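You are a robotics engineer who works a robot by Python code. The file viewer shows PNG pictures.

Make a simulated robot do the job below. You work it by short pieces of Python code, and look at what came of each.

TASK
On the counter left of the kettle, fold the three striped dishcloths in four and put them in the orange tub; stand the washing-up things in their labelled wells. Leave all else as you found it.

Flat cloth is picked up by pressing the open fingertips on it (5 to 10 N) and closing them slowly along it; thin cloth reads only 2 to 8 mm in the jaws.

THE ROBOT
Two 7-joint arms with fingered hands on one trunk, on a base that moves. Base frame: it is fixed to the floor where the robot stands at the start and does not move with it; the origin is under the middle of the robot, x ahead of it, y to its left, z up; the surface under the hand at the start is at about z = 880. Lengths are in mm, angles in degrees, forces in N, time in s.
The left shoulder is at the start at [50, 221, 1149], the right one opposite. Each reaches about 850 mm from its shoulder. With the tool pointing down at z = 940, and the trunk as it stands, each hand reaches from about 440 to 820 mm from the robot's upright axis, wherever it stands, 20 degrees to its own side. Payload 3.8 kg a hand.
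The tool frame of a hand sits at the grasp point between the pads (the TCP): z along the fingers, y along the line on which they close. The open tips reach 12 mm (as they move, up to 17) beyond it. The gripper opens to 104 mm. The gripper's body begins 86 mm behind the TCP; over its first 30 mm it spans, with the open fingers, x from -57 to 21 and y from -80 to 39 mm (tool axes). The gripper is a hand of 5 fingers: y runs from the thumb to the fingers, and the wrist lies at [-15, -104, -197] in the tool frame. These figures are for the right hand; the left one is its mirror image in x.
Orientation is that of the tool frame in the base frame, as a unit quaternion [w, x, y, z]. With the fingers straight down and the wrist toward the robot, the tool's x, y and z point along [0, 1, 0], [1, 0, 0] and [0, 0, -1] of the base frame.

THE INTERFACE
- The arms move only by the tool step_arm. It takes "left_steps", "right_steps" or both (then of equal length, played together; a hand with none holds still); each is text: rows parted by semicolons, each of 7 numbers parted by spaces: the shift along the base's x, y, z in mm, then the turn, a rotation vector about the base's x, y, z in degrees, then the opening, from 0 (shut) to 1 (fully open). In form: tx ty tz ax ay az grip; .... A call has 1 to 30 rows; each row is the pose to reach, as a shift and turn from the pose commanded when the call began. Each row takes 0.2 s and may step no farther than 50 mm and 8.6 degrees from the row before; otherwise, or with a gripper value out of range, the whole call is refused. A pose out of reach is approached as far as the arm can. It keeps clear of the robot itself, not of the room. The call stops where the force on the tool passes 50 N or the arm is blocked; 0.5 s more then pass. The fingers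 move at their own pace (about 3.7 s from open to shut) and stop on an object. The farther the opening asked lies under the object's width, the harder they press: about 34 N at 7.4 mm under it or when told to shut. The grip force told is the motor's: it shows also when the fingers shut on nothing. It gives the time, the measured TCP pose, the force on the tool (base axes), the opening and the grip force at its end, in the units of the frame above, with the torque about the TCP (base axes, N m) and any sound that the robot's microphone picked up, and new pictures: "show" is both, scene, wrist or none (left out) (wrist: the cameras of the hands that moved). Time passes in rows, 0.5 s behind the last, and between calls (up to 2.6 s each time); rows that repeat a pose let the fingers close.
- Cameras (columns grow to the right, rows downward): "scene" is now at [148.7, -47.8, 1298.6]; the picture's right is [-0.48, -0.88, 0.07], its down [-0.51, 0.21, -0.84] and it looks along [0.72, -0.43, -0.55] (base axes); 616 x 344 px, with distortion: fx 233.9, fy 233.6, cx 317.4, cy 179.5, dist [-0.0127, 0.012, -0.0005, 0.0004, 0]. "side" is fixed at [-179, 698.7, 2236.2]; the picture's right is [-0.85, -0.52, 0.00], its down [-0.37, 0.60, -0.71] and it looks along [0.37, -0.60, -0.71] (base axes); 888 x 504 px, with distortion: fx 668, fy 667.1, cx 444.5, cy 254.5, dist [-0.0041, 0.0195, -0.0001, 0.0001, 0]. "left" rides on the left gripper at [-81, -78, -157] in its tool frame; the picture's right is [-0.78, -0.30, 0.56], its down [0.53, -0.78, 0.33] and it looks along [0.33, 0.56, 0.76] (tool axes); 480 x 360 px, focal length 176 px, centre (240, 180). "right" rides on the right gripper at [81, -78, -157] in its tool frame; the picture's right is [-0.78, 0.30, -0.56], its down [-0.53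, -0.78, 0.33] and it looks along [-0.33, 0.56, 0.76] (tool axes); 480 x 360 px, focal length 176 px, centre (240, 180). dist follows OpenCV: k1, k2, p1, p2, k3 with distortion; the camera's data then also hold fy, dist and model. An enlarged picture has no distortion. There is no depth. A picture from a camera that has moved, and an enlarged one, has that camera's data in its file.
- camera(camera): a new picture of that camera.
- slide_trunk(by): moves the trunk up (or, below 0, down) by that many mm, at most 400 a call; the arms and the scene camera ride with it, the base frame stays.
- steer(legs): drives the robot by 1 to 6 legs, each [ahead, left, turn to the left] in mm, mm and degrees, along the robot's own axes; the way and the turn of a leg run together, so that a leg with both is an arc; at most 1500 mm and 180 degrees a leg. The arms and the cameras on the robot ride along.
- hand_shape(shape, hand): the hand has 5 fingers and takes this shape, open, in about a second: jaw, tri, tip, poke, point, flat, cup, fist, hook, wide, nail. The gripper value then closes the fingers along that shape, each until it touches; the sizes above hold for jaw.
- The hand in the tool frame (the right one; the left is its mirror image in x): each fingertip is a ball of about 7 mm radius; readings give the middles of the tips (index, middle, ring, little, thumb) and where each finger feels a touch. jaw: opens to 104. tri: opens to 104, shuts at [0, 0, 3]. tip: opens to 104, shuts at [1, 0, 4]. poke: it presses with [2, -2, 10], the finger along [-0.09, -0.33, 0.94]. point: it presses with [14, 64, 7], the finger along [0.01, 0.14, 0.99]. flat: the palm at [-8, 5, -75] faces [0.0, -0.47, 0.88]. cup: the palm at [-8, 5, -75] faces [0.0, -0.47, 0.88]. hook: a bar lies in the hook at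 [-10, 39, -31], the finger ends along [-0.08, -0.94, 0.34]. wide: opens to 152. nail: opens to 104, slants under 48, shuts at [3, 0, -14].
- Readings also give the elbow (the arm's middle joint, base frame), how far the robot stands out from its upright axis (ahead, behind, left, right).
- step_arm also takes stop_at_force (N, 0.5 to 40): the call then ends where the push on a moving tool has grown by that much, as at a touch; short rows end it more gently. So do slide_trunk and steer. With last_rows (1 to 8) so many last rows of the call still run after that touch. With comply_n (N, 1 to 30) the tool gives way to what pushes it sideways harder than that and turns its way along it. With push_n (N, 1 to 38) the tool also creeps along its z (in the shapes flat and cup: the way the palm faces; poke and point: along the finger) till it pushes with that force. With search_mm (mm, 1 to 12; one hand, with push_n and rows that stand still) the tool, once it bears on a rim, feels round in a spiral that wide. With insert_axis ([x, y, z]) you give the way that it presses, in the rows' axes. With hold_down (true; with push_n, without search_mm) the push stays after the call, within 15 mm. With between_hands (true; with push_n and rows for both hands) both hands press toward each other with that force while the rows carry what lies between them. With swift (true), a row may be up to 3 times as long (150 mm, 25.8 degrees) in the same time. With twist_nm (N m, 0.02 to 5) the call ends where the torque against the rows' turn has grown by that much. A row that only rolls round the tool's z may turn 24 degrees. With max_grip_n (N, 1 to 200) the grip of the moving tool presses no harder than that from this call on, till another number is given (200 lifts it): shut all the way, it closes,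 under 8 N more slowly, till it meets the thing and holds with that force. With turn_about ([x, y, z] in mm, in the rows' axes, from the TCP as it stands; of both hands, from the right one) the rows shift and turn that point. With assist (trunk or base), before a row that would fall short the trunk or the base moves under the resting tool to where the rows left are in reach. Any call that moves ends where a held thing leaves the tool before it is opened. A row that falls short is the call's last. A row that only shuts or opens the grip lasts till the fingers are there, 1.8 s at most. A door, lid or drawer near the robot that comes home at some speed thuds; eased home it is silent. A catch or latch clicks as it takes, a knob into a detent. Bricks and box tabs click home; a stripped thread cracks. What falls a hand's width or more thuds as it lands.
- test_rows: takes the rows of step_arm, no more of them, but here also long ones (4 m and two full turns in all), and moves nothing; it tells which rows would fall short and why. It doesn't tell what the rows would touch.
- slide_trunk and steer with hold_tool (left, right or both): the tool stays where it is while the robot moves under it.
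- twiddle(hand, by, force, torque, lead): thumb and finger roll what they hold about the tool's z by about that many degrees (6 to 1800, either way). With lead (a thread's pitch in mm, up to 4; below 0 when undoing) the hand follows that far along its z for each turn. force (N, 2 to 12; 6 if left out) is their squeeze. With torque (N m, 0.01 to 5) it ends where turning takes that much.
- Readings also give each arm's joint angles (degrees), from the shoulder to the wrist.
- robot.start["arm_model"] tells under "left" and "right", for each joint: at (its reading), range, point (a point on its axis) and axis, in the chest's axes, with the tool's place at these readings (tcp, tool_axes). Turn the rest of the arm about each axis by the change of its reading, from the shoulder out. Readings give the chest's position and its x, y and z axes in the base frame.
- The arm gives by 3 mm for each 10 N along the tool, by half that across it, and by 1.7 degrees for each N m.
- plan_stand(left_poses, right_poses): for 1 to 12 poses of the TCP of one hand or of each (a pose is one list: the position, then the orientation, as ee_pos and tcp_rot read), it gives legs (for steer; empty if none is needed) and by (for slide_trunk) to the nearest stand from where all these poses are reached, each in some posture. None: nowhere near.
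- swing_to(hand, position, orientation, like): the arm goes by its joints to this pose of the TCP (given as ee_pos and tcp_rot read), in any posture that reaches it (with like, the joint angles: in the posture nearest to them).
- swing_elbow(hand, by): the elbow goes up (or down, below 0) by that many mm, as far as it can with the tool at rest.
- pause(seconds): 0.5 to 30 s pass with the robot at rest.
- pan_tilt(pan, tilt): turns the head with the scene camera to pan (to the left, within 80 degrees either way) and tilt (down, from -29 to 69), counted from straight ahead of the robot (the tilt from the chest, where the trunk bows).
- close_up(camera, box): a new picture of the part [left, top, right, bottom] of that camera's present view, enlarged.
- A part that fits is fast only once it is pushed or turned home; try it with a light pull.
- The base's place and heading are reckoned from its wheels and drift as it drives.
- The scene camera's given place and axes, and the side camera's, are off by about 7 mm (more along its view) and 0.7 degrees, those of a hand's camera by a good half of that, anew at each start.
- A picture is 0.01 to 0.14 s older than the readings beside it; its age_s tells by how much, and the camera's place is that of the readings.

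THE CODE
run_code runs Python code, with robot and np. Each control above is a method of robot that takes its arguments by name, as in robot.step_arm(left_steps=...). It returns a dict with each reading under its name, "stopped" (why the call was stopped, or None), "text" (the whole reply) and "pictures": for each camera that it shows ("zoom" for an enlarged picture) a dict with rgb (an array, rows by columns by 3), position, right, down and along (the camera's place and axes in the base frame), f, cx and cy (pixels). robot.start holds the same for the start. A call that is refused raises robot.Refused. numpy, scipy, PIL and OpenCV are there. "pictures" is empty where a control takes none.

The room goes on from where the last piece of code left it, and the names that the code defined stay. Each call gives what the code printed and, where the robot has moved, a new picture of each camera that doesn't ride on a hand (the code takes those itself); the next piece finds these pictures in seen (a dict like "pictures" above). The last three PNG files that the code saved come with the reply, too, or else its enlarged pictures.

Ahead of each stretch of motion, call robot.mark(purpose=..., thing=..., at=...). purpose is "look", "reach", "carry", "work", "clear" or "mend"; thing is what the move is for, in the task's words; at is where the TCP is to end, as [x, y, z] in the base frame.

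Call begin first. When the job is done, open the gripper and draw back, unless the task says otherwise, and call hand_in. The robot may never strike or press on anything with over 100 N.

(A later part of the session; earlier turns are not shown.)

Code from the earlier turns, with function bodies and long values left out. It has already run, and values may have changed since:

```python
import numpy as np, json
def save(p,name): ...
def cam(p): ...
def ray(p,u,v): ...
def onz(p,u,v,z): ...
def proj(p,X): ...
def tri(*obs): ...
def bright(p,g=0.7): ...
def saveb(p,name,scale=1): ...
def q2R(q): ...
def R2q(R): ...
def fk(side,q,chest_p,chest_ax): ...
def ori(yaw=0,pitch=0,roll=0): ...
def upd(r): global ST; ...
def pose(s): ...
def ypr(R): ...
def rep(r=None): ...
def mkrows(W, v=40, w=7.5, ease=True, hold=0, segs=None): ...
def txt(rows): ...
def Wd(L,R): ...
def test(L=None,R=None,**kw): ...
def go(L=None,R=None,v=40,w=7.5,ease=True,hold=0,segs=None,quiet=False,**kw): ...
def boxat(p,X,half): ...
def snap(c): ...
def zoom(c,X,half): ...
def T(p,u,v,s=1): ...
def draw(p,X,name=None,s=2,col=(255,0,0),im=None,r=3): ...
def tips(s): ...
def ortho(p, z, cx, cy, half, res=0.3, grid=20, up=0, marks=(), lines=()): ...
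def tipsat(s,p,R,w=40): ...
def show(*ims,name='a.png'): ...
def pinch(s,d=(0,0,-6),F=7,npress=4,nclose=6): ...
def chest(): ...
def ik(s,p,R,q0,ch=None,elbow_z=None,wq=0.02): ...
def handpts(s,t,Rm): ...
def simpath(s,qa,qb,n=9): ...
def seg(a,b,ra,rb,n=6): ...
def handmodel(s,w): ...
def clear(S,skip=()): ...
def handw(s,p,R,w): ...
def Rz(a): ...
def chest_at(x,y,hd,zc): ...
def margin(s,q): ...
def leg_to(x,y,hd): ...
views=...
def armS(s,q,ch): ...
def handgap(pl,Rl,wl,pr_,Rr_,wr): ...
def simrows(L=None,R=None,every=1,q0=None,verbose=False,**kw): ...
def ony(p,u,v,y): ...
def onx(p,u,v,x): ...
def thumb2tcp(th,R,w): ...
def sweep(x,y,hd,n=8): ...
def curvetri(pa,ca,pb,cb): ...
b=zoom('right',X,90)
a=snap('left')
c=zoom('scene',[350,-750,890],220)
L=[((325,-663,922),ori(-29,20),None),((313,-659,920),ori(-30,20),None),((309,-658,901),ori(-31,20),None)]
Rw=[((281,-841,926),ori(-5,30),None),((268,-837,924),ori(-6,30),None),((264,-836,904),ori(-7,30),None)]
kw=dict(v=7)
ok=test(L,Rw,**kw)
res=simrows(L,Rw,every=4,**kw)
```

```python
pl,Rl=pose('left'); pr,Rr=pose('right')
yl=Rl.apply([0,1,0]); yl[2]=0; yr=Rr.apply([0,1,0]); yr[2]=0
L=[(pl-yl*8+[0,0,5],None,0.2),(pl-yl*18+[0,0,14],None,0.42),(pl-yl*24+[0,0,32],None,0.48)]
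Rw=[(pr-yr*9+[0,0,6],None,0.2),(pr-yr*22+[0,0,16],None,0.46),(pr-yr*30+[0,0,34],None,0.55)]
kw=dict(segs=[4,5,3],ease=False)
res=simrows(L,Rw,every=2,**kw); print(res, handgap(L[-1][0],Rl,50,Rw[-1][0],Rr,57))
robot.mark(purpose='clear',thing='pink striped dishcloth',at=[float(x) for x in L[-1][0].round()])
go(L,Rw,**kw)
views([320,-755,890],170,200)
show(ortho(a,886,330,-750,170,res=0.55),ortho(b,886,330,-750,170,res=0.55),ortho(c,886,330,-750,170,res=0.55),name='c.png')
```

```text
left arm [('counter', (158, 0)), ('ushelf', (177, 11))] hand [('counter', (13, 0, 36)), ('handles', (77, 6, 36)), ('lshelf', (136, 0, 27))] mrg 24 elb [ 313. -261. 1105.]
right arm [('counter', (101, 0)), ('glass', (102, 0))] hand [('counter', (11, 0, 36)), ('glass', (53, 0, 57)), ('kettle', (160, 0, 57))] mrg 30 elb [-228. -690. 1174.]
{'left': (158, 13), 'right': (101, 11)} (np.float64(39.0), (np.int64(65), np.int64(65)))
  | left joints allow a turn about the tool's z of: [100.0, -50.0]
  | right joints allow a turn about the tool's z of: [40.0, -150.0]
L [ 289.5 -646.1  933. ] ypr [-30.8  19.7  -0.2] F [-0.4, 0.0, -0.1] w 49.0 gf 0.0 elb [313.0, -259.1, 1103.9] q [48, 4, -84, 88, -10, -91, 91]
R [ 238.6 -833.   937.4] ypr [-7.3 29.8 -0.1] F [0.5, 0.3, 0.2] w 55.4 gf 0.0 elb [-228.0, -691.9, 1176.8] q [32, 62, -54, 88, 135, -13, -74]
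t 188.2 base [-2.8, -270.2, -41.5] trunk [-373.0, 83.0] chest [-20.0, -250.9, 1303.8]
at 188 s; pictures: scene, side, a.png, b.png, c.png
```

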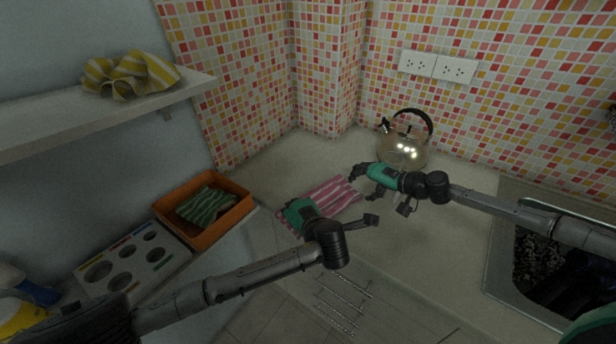

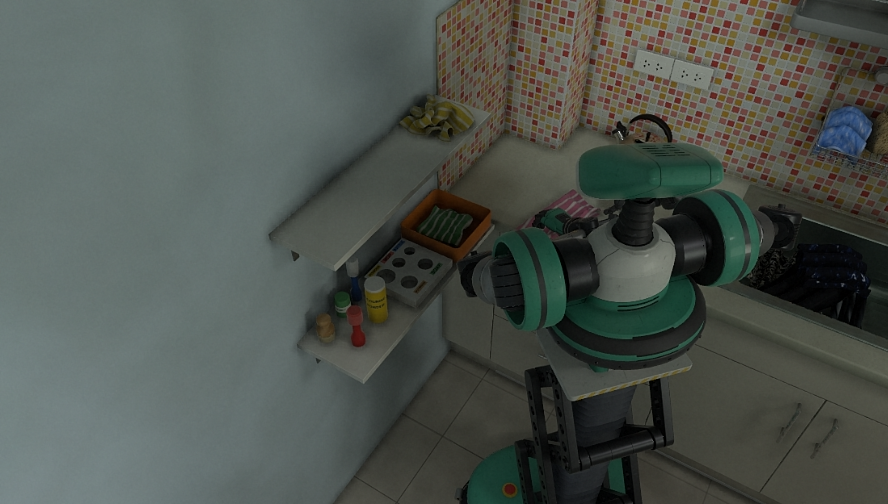

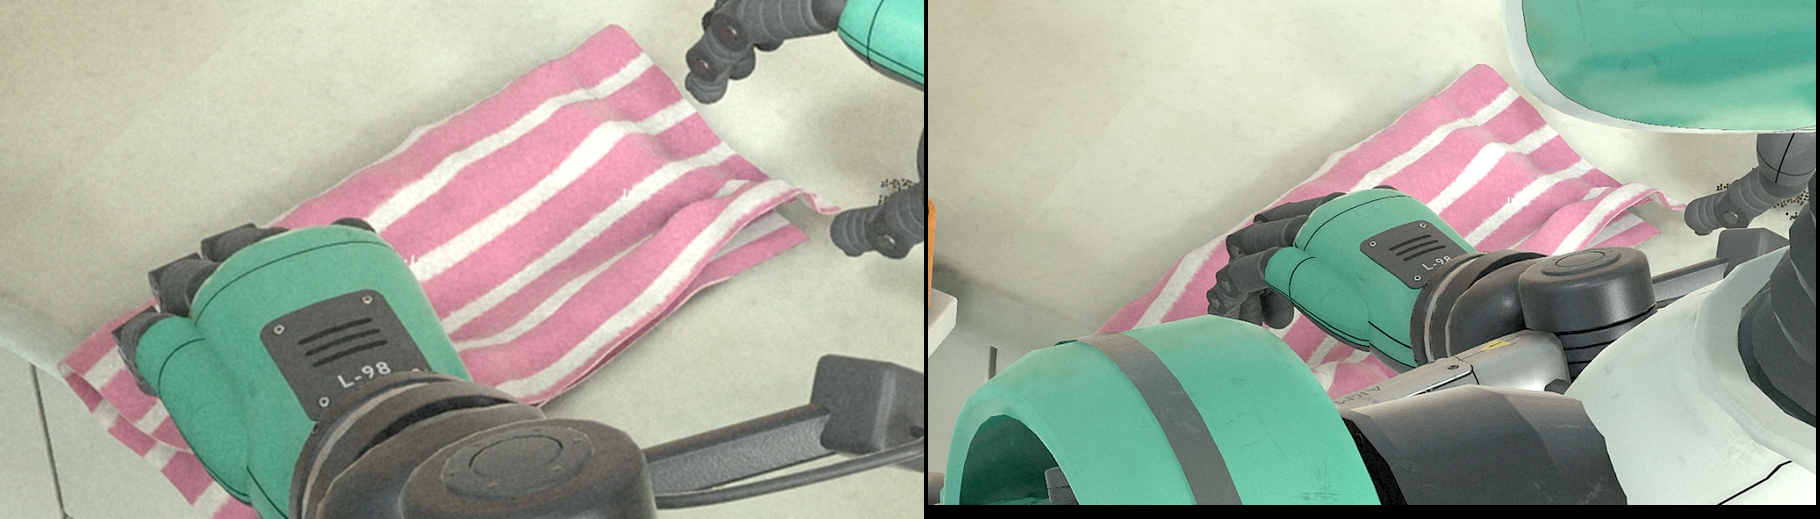

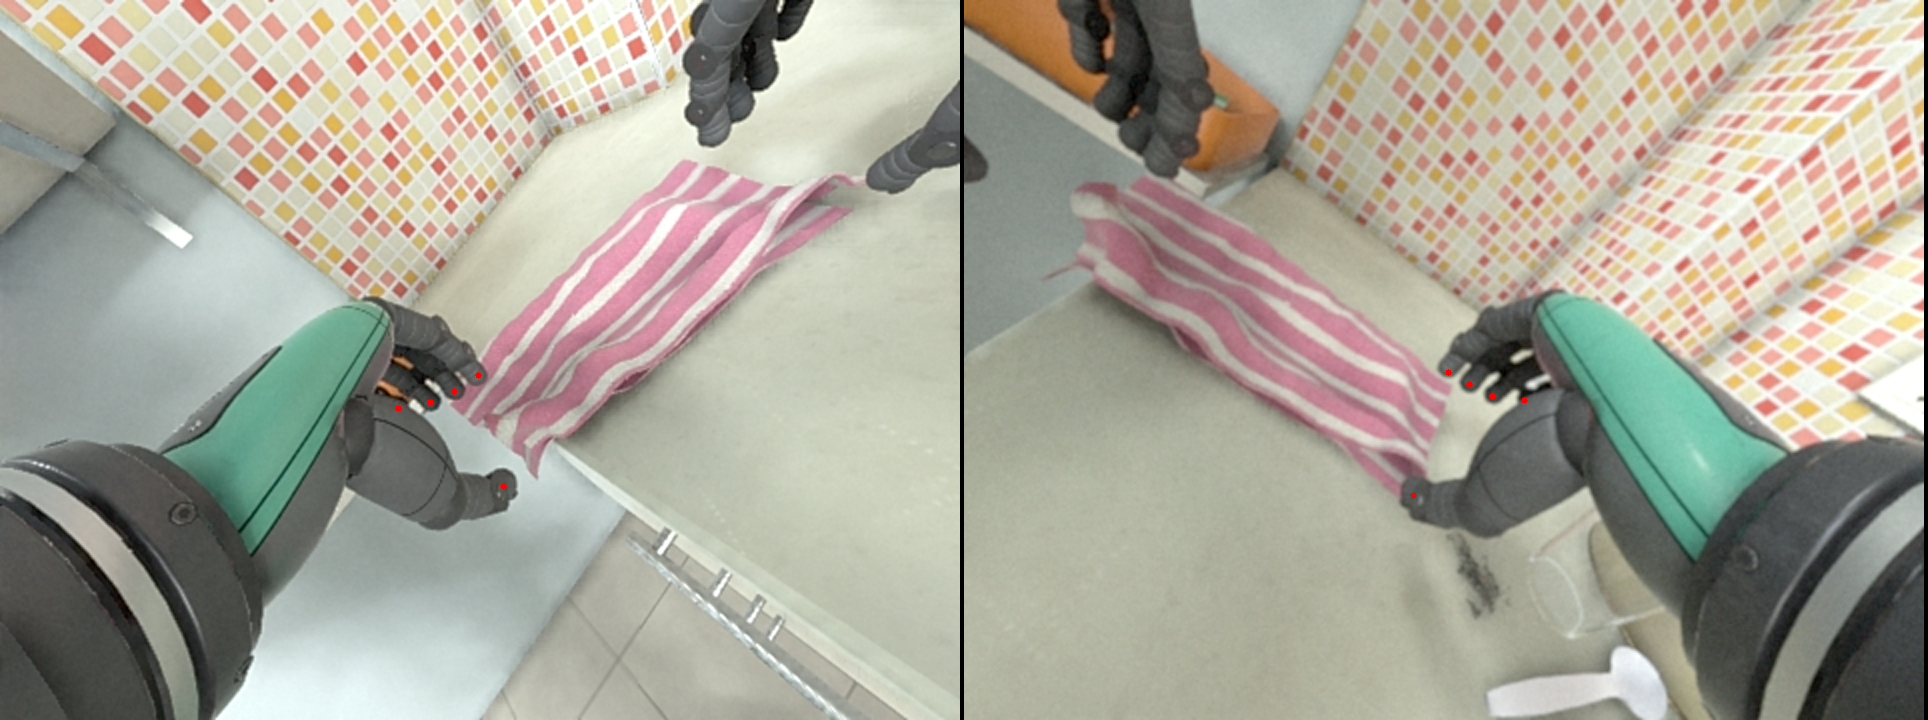

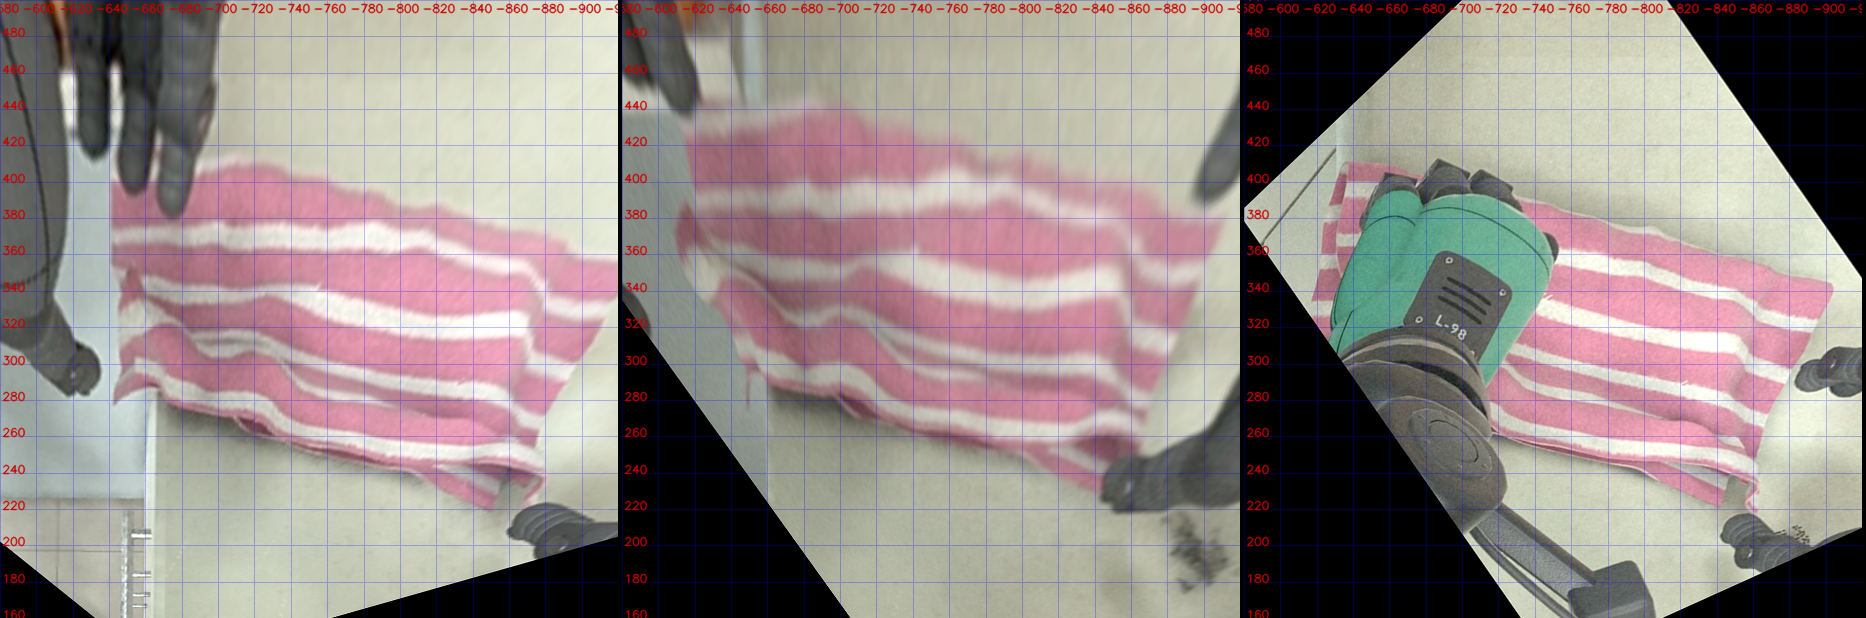

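```python
Rg=ori(-92,70)
L=[((315,-610,935),ori(-55,36),0.6),((342,-585,895),ori(-82,60),0.74),(thumb2tcp((345,-596,824),Rg,79),Rg,0.76)]
Rw=[((215,-828,985),ori(-2,27),0.5),((170,-812,1040),ori(4,24),0.42),((150,-800,1060),ori(8,22),0.4)]
for l,r_ in zip(L,Rw): print(handgap(np.array(l[0]),l[1],70,np.array(r_[0]),r_[1],45))
ok=test(L,Rw,v=30); res=simrows(L,Rw,every=2,v=30,verbose=True); print(res)
if ok and min(res['left'])>15 and min(res['right'])>15:
    robot.mark(purpose='reach',thing='pink striped dishcloth',at=[float(x) for x in L[-1][0].round()])
    go(L,Rw,v=30)
    views([345,-650,880],120,150,100)
```

```text
(np.float64(187.0), (np.int64(1), np.int64(0)))
(np.float64(252.0), (np.int64(0), np.int64(0)))
(np.float64(264.0), (np.int64(0), np.int64(0)))
12 rows: left hand would fall short: row 12 (row 12: joint 7 at its end (1 is at the shoulder); short by 8.0 mm and 3.0 degrees; another posture of the arm reaches the last pose; with assist the robot looks for a place from which the rows are in reach)
0 [ 293. -641.  934.] [ 48.   7. -85.  91. -11. -89.  91.] [ 322. -248. 1104.] 0
2 [ 305. -623.  935.] [ 49.  18. -91. 100. -19. -79.  92.] [ 357. -204. 1111.] 0
4 [ 318. -607.  935.] [ 50.  29. -97. 105. -32. -65.  98.] [ 383. -158. 1124.] 0
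6 [ 331. -593.  921.] [  51.   36. -103.  101.  -56.  -53.  118.] [ 395. -127. 1134.] 0
8 [ 341. -585.  899.] [  54.   34. -113.   87.  -83.  -56.  148.] [ 398. -137. 1140.] 0
10 [ 344. -600.  876.] [  58.   20. -129.   64.  -90.  -72.  170.] [ 377. -201. 1133.] 2
11 [ 345. -608.  870.] [  57.   17. -130.   60.  -90.  -73.  170.] [ 368. -210. 1127.] 12
left arm [('lshelf', (70, 10)), ('holder', (84, 10))] hand [('counter', (41, 11, 9)), ('lshelf', (64, 11, 64)), ('holder', (78, 11, 63))] mrg 2 elb [ 368. -210. 1127.]
0 [ 236. -833.  943.] [ 33.  63. -55.  88. 135. -13. -73.] [-230. -693. 1182.] 0
2 [ 226. -831.  966.] [ 36.  67. -57.  91. 133. -17. -69.] [-239. -699. 1202.] 0
4 [ 212. -827.  990.] [ 39.  72. -58.  94. 132. -20. -66.] [-252. -700. 1221.] 0
6 [ 194. -822. 1013.] [ 40.  76. -57.  98. 133. -24. -65.] [-267. -698. 1241.] 0
8 [ 174. -814. 1036.] [ 40.  82. -56. 102. 135. -27. -65.] [-283. -694. 1261.] 0
10 [ 155. -803. 1055.] [ 41.  86. -55. 104. 136. -32. -65.] [-295. -688. 1279.] 0
11 [ 150. -800. 1060.] [ 41.  87. -55. 105. 137. -34. -65.] [-298. -687. 1283.] 0
right arm [('glass', (134, 0)), ('counter', (141, 0))] hand [('counter', (37, 0, 36)), ('glass', (61, 0, 28)), ('kettle', (163, 0, 30))] mrg 27 elb [-298. -687. 1283.]
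{'left': (70, 41), 'right': (134, 37)}
at 188 s; pictures: scene, side
```

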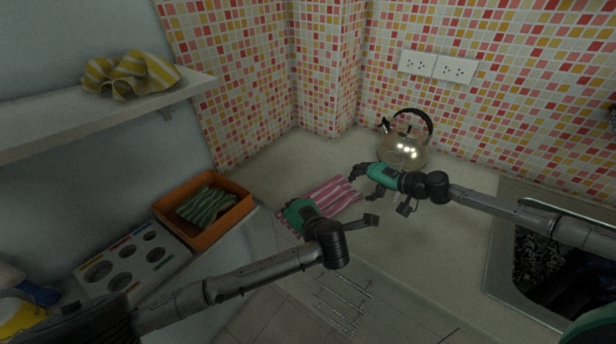

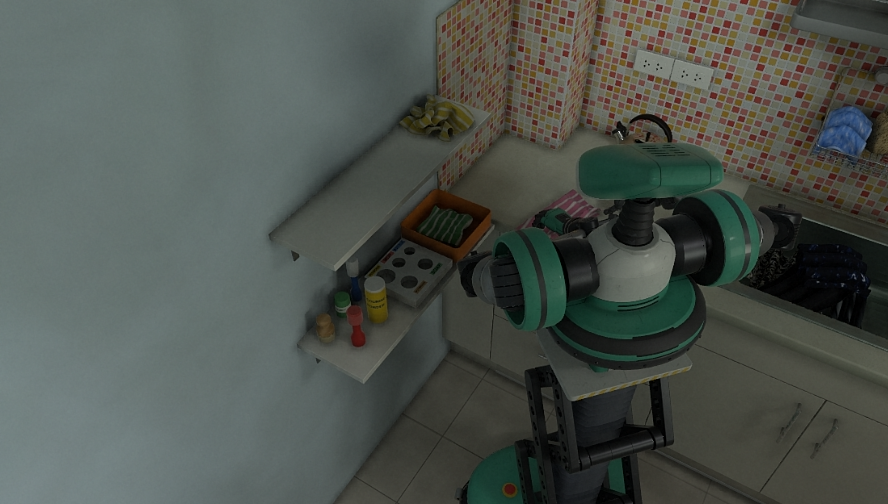

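```python
for ym,pm,yf,pf in [(-100,30,-98,68),(-108,32,-100,68),(-95,25,-95,65),(-80,30,-88,62)]:
    Rg=ori(yf,pf)
    L=[((312,-625,940),ori(-62,22),0.6),((338,-600,925),ori(ym,pm),0.72),((345,-590,890),ori(min(ym,yf)-2,52),0.76),(thumb2tcp((345,-596,824),Rg,79),Rg,0.76)]
    print(ym,pm,yf,pf); ok=test(L,v=30); res=simrows(L,every=3,v=30,verbose=True)
```

```text
-100 30 -98 68
19 rows: every row is in reach
0 [ 292. -644.  934.] [ 48.   6. -84.  90. -10. -89.  90.] [ 321. -251. 1105.] 0
3 [ 305. -632.  939.] [ 51.  20. -87. 101.  -6. -72.  82.] [ 368. -203. 1122.] 0
6 [ 318. -619.  939.] [ 56.  32. -90. 105.  -2. -47.  74.] [ 404. -154. 1153.] 0
9 [ 332. -606.  932.] [ 65.  40. -99.  99.   0. -13.  70.] [ 427. -132. 1192.] 0
12 [ 341. -596.  916.] [ 48.  42. -83.  92.  -5.   5.  59.] [ 401.  -98. 1143.] 0
15 [ 345. -591.  886.] [ 28.  32. -63.  73.   3.  35.  35.] [ 340.  -98. 1075.] 0
18 [ 343. -610.  869.] [ 25.  18. -58.  51.   7.  54.  25.] [ 297. -149. 1049.] 0
18 [ 343. -610.  869.] [ 25.  18. -58.  51.   7.  54.  25.] [ 297. -149. 1049.] 0
left arm [('lshelf', (29, 15)), ('holder', (32, 15))] hand [('lshelf', (33, 15, 64)), ('holder', (35, 15, 64)), ('counter', (38, 18, 9))] mrg 26 elb [ 297. -149. 1049.]
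-108 32 -100 68
20 rows: every row is in reach
0 [ 292. -644.  934.] [ 48.   7. -84.  90. -10. -89.  90.] [ 321. -251. 1105.] 0
3 [ 305. -631.  939.] [ 51.  20. -87. 101.  -6. -72.  82.] [ 369. -201. 1122.] 0
6 [ 318. -619.  939.] [ 56.  33. -91. 105.  -1. -46.  74.] [ 405. -154. 1154.] 0
9 [ 329. -609.  934.] [  68.   39. -102.   98.    1.  -10.   70.] [ 430. -138. 1201.] 0
12 [ 339. -599.  924.] [ 62.  40. -97.  89.  -1.  11.  63.] [ 423. -125. 1182.] 0
15 [ 345. -590.  891.] [ 41.  34. -79.  70.   8.  38.  40.] [ 376. -118. 1109.] 0
18 [ 343. -605.  871.] [ 32.  22. -70.  52.  15.  55.  26.] [ 324. -149. 1066.] 0
19 [ 343. -610.  869.] [ 30.  19. -68.  49.  16.  57.  23.] [ 314. -157. 1060.] 0
left arm [('holder', (8, 15)), ('lshelf', (21, 15))] hand [('holder', (11, 15, 64)), ('lshelf', (24, 15, 64)), ('tubF', (25, 15, 63))] mrg 26 elb [ 314. -157. 1060.]
-95 25 -95 65
18 rows: every row is in reach
0 [ 292. -644.  934.] [ 48.   6. -84.  90. -10. -89.  90.] [ 321. -251. 1105.] 0
3 [ 304. -632.  939.] [ 51.  20. -87. 101.  -6. -72.  82.] [ 368. -202. 1122.] 0
6 [ 320. -618.  938.] [ 57.  33. -91. 105.  -0. -45.  73.] [ 407. -152. 1156.] 0
9 [ 336. -602.  928.] [  68.   39. -102.   99.    4.  -14.   68.] [ 430. -136. 1202.] 0
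12 [ 343. -593.  909.] [ 39.  41. -74.  94.  -6.   1.  56.] [ 382.  -85. 1118.] 0
15 [ 345. -595.  881.] [ 21.  28. -55.  73.   0.  34.  31.] [ 311.  -95. 1054.] 0
17 [ 344. -612.  868.] [ 21.  18. -52.  58.   2.  46.  26.] [ 287. -134. 1042.] 0
left arm [('ushelf', (27, 9)), ('lshelf', (43, 15))] hand [('counter', (34, 17, 9)), ('lshelf', (46, 15, 64)), ('holder', (55, 15, 64))] mrg 26 elb [ 287. -134. 1042.]
-80 30 -88 62
13 rows: every row is in reach
0 [ 291. -645.  935.] [ 48.   7. -84.  90.  -9. -88.  89.] [ 322. -251. 1106.] 0
3 [ 306. -631.  940.] [ 52.  22. -87. 102.  -5. -68.  81.] [ 375. -194. 1127.] 0
6 [ 335. -604.  929.] [ 53.  38. -90. 105. -12. -35.  78.] [ 407. -121. 1152.] 0
9 [ 344. -591.  900.] [  61.   38. -112.   91.  -83.  -36.  150.] [ 417. -129. 1170.] 0
12 [ 346. -615.  867.] [  53.   23. -115.   65.  -98.  -59.  168.] [ 375. -181. 1121.] 0
12 [ 346. -615.  867.] [  53.   23. -115.   65.  -98.  -59.  168.] [ 375. -181. 1121.] 0
left arm [('ushelf', (55, 9)), ('lshelf', (73, 12))] hand [('counter', (30, 12, 9)), ('lshelf', (76, 12, 63)), ('handles', (78, 12, 36))] mrg 4 elb [ 375. -181. 1121.]
at 188 s; pictures: scene, side
```

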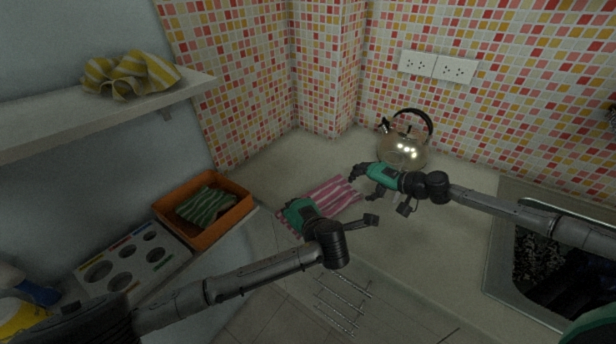

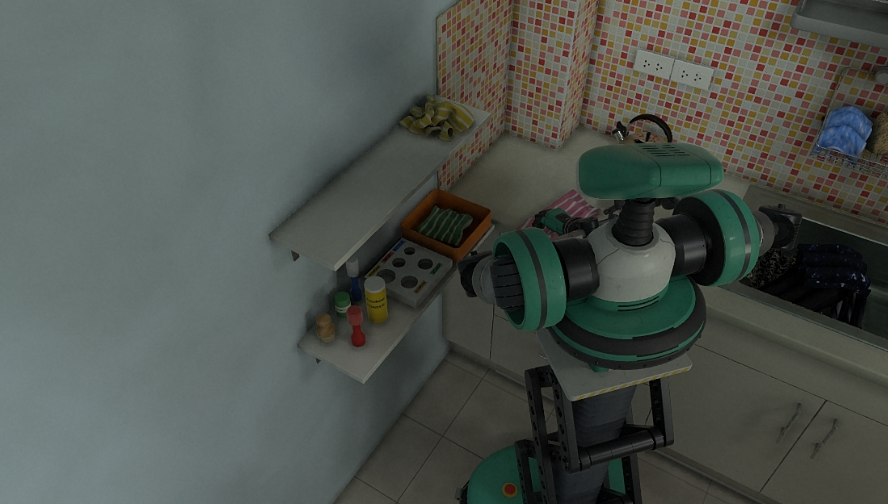

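```python
Rg=ori(-94,66)
L=[((303,-655,942),ori(-60,22),0.6),((322,-656,936),ori(-93,28),0.72),((336,-630,903),ori(-96,52),0.76),(thumb2tcp((345,-598,824),Rg,79),Rg,0.76)]
Rw=[((222,-830,975),ori(-4,28),0.52),((195,-820,1015),ori(0,26),0.46),((168,-810,1045),ori(5,24),0.42),((150,-800,1060),ori(8,22),0.4)]
ok=test(L,Rw,v=30); res=simrows(L,Rw,every=2,v=30,verbose=True); print(res)
for l in L: print(tipsat('left',l[0],l[1],l[2]*104)[[0,4]].round(0).tolist())
```

```text
17 rows: every row is in reach
0 [ 291. -647.  935.] [ 48.   6. -84.  89.  -9. -89.  89.] [ 319. -254. 1106.] 0
2 [ 296. -652.  940.] [ 51.  13. -85.  95.  -7. -78.  84.] [ 346. -233. 1116.] 0
4 [ 303. -655.  942.] [ 53.  20. -87.  98.  -4. -63.  79.] [ 372. -208. 1130.] 0
6 [ 310. -656.  941.] [ 58.  26. -90.  98.   1. -43.  72.] [ 397. -185. 1153.] 0
8 [ 318. -656.  938.] [ 64.  30. -96.  94.   5. -22.  67.] [ 414. -176. 1179.] 0
10 [ 325. -654.  933.] [ 57.  32. -90.  91.  -2. -12.  66.] [ 406. -158. 1156.] 0
12 [ 332. -638.  914.] [ 30.  30. -63.  85.  -8.   8.  47.] [ 343. -114. 1077.] 0
14 [ 340. -623.  889.] [ 21.  22. -51.  70.  -5.  32.  33.] [ 298. -116. 1047.] 0
16 [ 344. -613.  869.] [ 19.  16. -48.  57.  -2.  47.  27.] [ 276. -137. 1037.] 0
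16 [ 344. -613.  869.] [ 19.  16. -48.  57.  -2.  47.  27.] [ 276. -137. 1037.] 0
left arm [('ushelf', (52, 8)), ('lshelf', (52, 16))] hand [('counter', (34, 16, 9)), ('lshelf', (55, 16, 64)), ('holder', (64, 14, 64))] mrg 26 elb [ 276. -137. 1037.]
0 [ 237. -833.  941.] [ 33.  63. -54.  88. 135. -13. -74.] [-229. -693. 1180.] 0
2 [ 231. -832.  957.] [ 35.  66. -56.  90. 134. -14. -71.] [-236. -697. 1194.] 0
4 [ 223. -830.  974.] [ 37.  69. -58.  92. 133. -16. -68.] [-244. -699. 1209.] 0
6 [ 213. -827.  990.] [ 39.  72. -58.  95. 133. -18. -66.] [-253. -700. 1222.] 0
8 [ 202. -823. 1006.] [ 39.  75. -58.  98. 133. -21. -64.] [-263. -699. 1235.] 0
10 [ 190. -818. 1022.] [ 40.  78. -57. 100. 134. -23. -64.] [-273. -697. 1248.] 0
12 [ 175. -813. 1038.] [ 40.  81. -56. 102. 135. -27. -65.] [-283. -694. 1261.] 0
14 [ 160. -806. 1052.] [ 41.  85. -55. 104. 137. -31. -66.] [-292. -690. 1274.] 0
16 [ 150. -800. 1060.] [ 41.  87. -55. 105. 137. -34. -65.] [-298. -687. 1283.] 0
16 [ 150. -800. 1060.] [ 41.  87. -55. 105. 137. -34. -65.] [-298. -687. 1283.] 0
right arm [('glass', (133, 0)), ('counter', (138, 0))] hand [('counter', (35, 0, 36)), ('glass', (61, 0, 28)), ('kettle', (163, 0, 30))] mrg 27 elb [-298. -687. 1283.]
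{'left': (52, 34), 'right': (133, 35)}
[[316.0, -690.0, 954.0], [286.0, -625.0, 925.0]]
[[314.0, -697.0, 954.0], [324.0, -618.0, 912.0]]
[[327.0, -661.0, 938.0], [339.0, -604.0, 864.0]]
[[336.0, -635.0, 910.0], [345.0, -597.0, 824.0]]
at 188 s; pictures: scene, side
```

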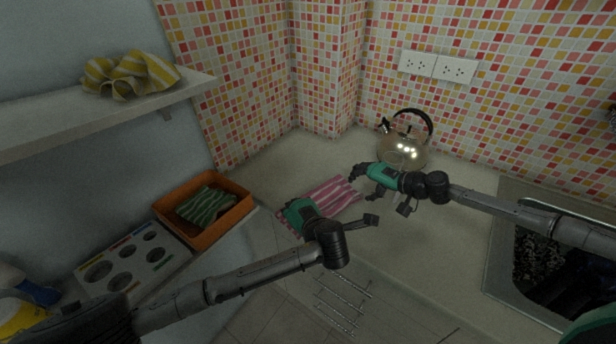

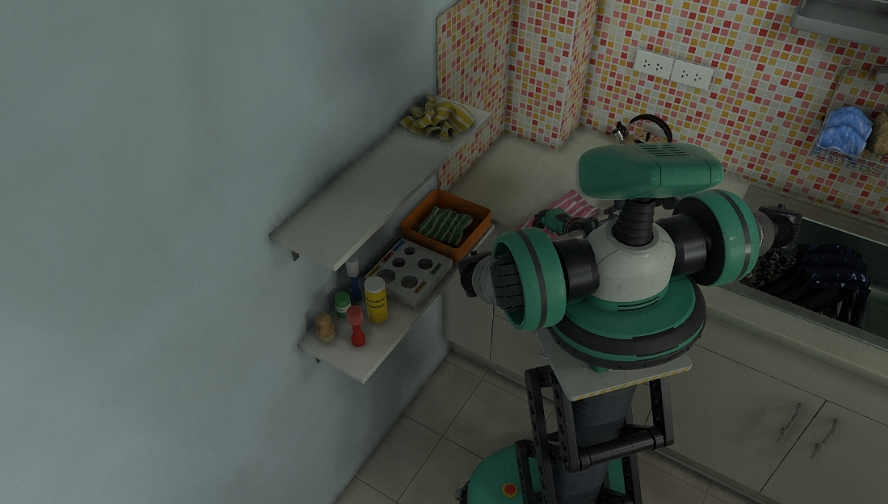

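```python
robot.mark(purpose='reach',thing='pink striped dishcloth',at=[float(x) for x in L[-1][0].round()])
go(L,Rw,v=30)
print(tips('left').round(0))
views([345,-650,880],120,150,100)
```

```text
| left joints allow a turn about the tool's z of: [210.0, -60.0]
  | right joints allow a turn about the tool's z of: [20.0, -150.0]
L [ 344.2 -613.5  869. ] ypr [-95.1  66.4   0.9] F [0.1, -0.7, 0.4] w 80.3 gf 0.1 elb [258.0, -140.9, 1027.9] q [16, 12, -38, 57, -15, 49, 32]
R [ 149.8 -800.3 1060.3] ypr [ 8.1 21.9 -0.1] F [0.4, -0.2, 0.4] w 41.9 gf 0.0 elb [-299.1, -687.0, 1282.0] q [39, 87, -52, 105, 136, -34, -65]
t 192.3 base [-2.8, -270.2, -41.5] trunk [-373.0, 83.0] chest [-19.9, -251.1, 1302.7]
[[ 336. -636.  910.]
 [ 353. -637.  910.]
 [ 370. -634.  912.]
 [ 386. -623.  918.]
 [ 345. -596.  824.]]
at 192 s; pictures: scene, side, a.png, b.png
```

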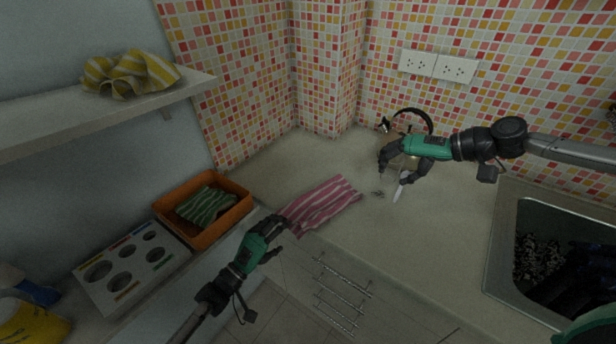

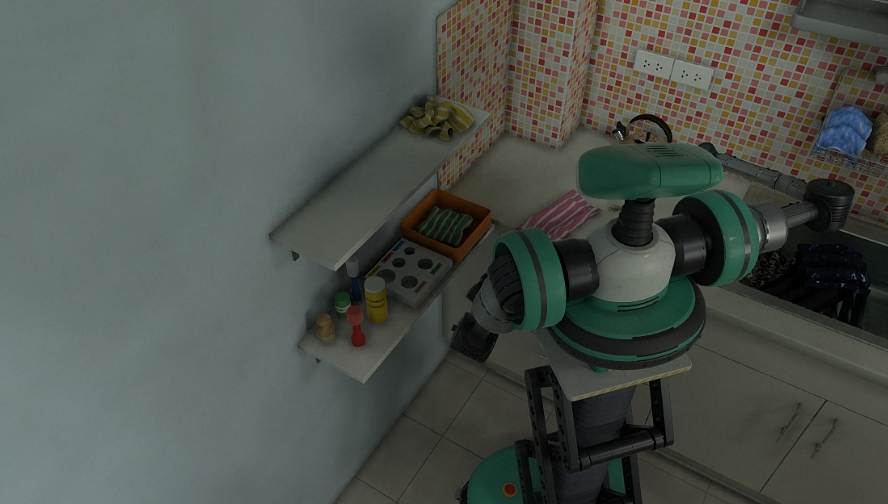

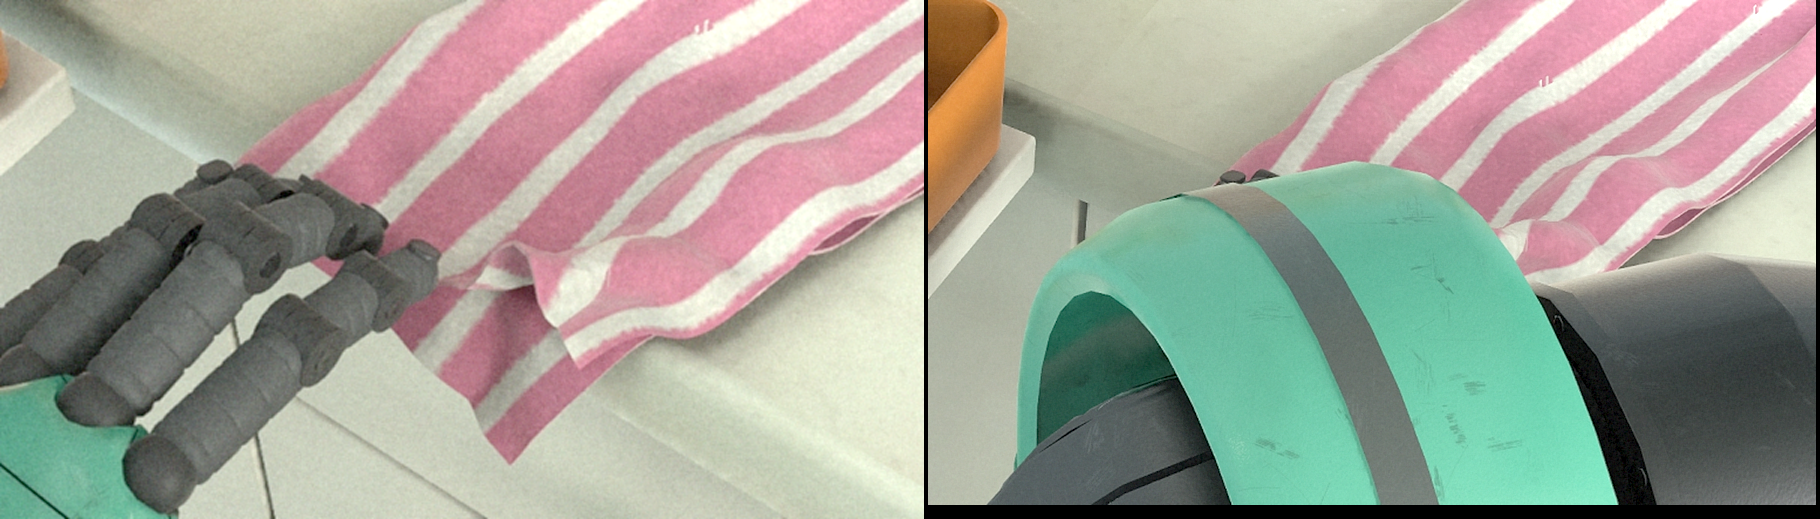

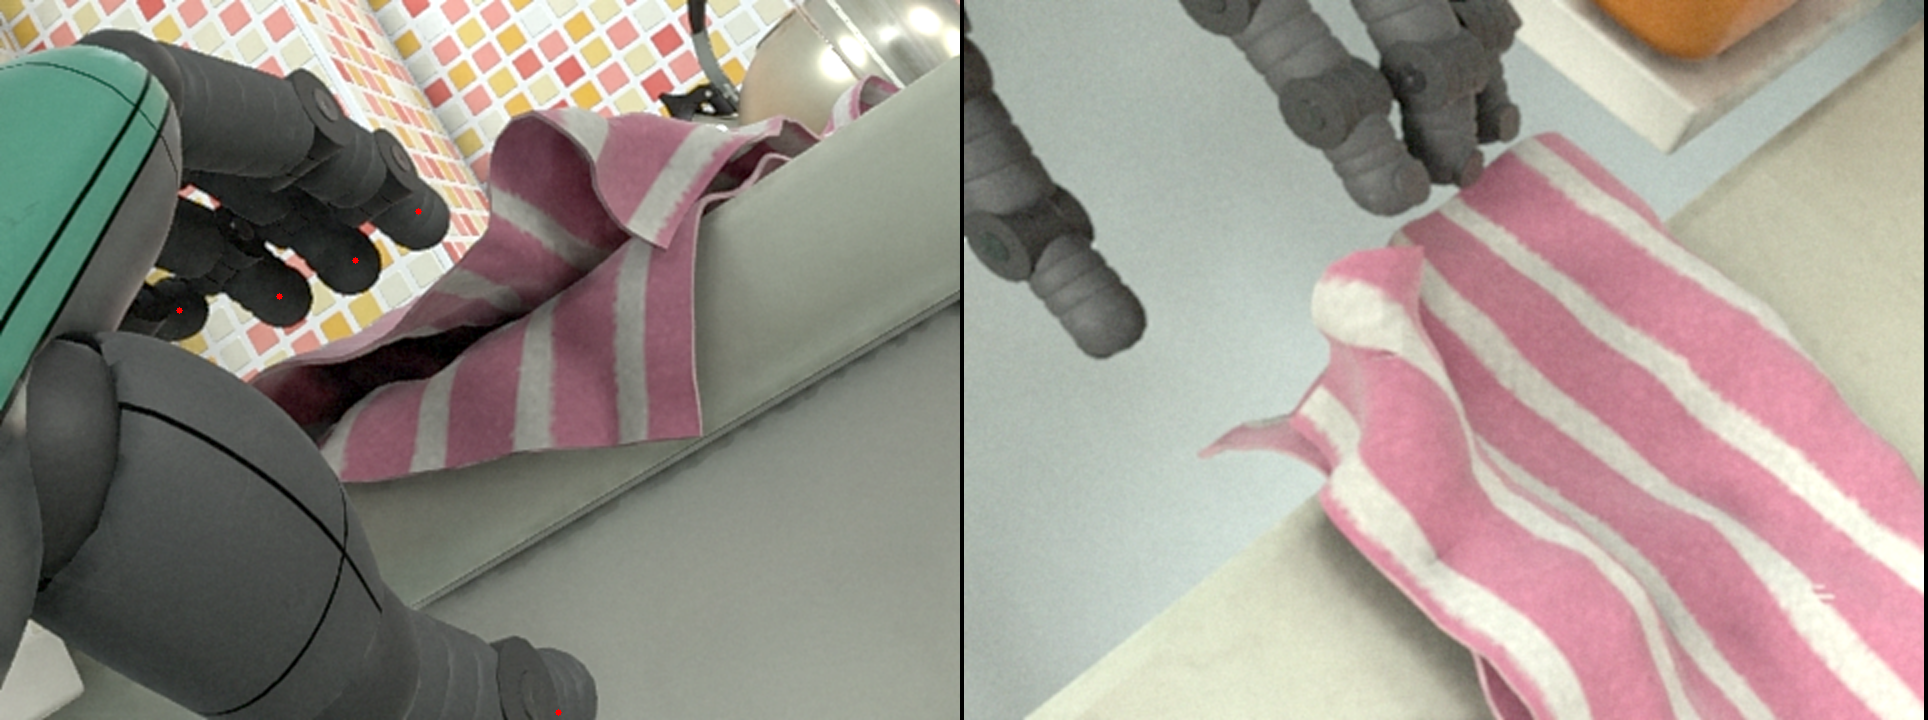

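```python
print('TL',tri(T(a,668,249,2),T(b,333,412,2)),tri(T(a,668,249,2),T(c,578,368,1.5)))
print('LL',tri(T(a,701,435,2),T(b,236,457,2)),tri(T(a,701,435,2),T(c,510,463,1.5)))
print('arch',tri(T(a,530,112,2),T(c,520,243,1.5)),tri(T(a,530,112,2),T(b,420,250,2)))
print('low s2',tri(T(a,532,448,2),T(c,422,365,1.5)))
ca=np.array([(487,235),(450,275),(400,315),(340,348),(280,365)])/2
cb=np.array([(1390-964,245),(1400-964,228),(1443-964,200),(1490-964,165),(1530-964,135)])/2
for r_ in curvetri(a,ca,b,cb): print('top edge',r_)
print('counter edge', [onx(a,u/2,v/2,x).round(0) for u,v,x in [(700,440,300)]], [ony(a,u/2,v/2,-661).round(0) for u,v in [(700,440),(430,600),(900,330),(900,95)]])
c2=zoom('scene',[320,-760,885],180); b2=snap('right')
show(ortho(b2,886,320,-760,160,res=0.45),ortho(c2,886,320,-760,160,res=0.45))
```

```text
TL (array([ 301.6, -643.2,  880.8]), [3.6, 3.6]) (array([ 300.1, -640.7,  878.4]), [1.2, 1.2])
LL (array([ 311.5, -628.2,  847.6]), [1.9, 1.9]) (array([ 310.7, -624.2,  847.1]), [1.3, 1.3])
arch (array([ 312.1, -641.1,  917.3]), [5.0, 5.0]) (array([ 309.6, -641. ,  918.6]), [3.8, 3.8])
low s2 (array([ 340.6, -628.5,  859.9]), [2.5, 2.5])
top edge (array([ 329.3, -635.2,  902.4]), [4.8, 4.8])
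top edge (array([ 337.9, -632.3,  897.6]), [2.9, 2.9])
top edge (array([ 347.7, -628.8,  893.5]), [0.0, 0.0])
top edge (array([ 361.3, -627.2,  894.2]), [0.0, 0.0])
top edge (array([ 374.8, -627.9,  898.2]), [0.0, 0.0])
counter edge [array([ 300., -568.,  850.])] [array([ 316., -661.,  843.]), array([ 387., -661.,  842.]), array([ 272., -661.,  843.]), array([ 247., -661.,  881.])]
at 192 s; pictures: a.png
```

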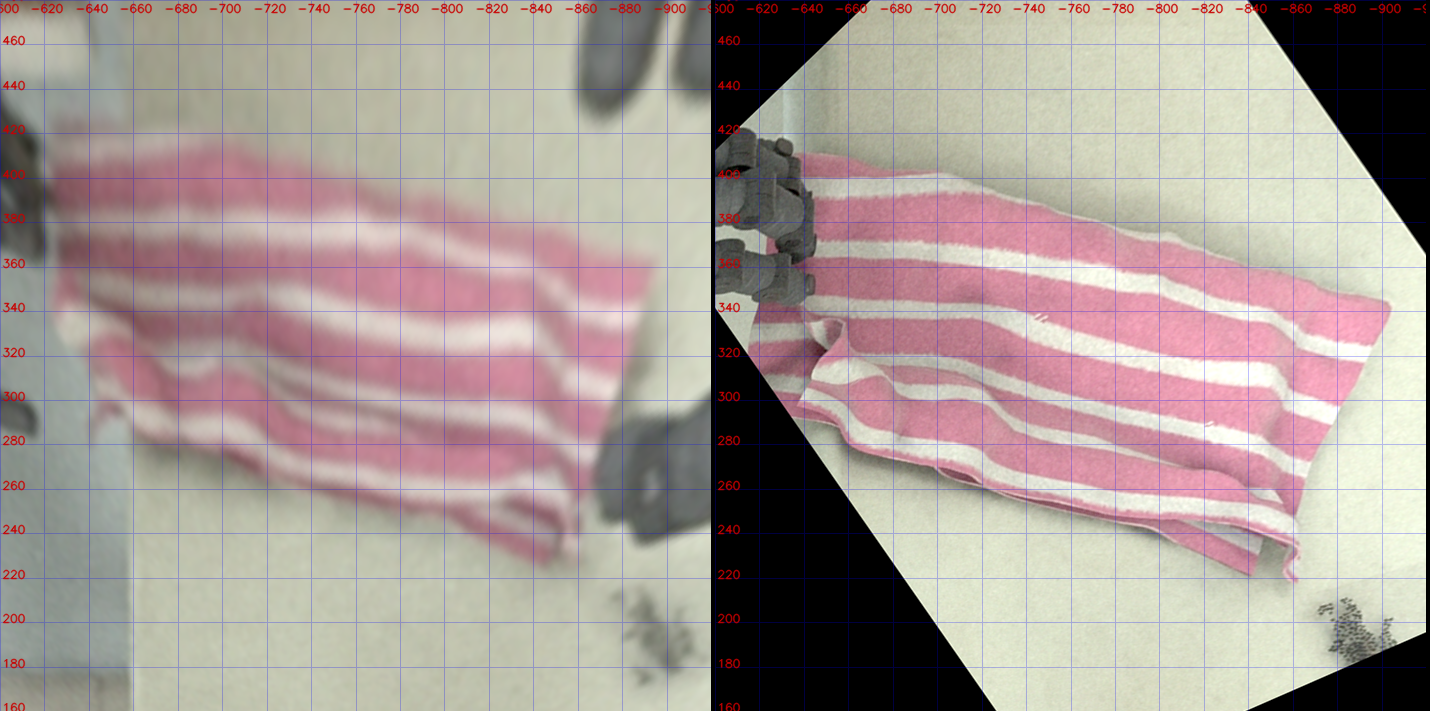

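```python
Rg=ori(-94,66)
L=[(thumb2tcp(t,Rg,w),Rg,w/104) for t,w in [((348,-647,823),79),((348,-649,848),66),((348,-649,864),44),((348,-648,875),20),((348,-647,880),0)]]
kw=dict(segs=[2,3,4,4,3],ease=False,hold=2)
ok=test(L,**kw); res=simrows(L,every=2,**kw); print(res)
if ok:
    robot.mark(purpose='reach',thing='pink striped dishcloth',at=[float(x) for x in L[-1][0].round()])
    go(L,max_grip_n=14,**kw)
    print(tips('left').round(0))
    views([345,-650,885],90,150,70)
```

```text
18 rows: every row is in reach
left arm [('lshelf', (47, 16)), ('holder', (60, 12))] hand [('counter', (8, 4, 36)), ('lshelf', (50, 16, 64)), ('holder', (63, 12, 64))] mrg 28 elb [ 263. -162. 1034.]
{'left': (47, 8)}
  | left_mean force: [0.1, -0.64, 0.36]
  | right_mean force: [0.56, 0.11, 0.17]
  | left joints allow a turn about the tool's z of: [220.0, -60.0]
L [ 347.4 -647.3  888. ] ypr [-93.9  66.    0. ] F [0.1, -0.6, 0.5] w 0.0 gf 13.7 elb [262.3, -163.0, 1032.9] q [20, 10, -39, 56, -15, 45, 34]
R [ 149.8 -800.2 1060.3] ypr [ 8.1 21.9 -0.1] F [0.5, 0.2, 0.2] w 41.9 gf 0.0 elb [-299.1, -687.0, 1282.0] q [39, 87, -52, 105, 136, -34, -65]
t 196.3 base [-2.8, -270.3, -41.5] trunk [-373.0, 83.0] chest [-20.0, -251.1, 1302.7]
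[[ 341. -653.  889.]
 [ 358. -654.  889.]
 [ 375. -650.  888.]
 [ 391. -639.  894.]
 [ 347. -648.  878.]]
at 196 s; pictures: scene, side, a.png, b.png
```

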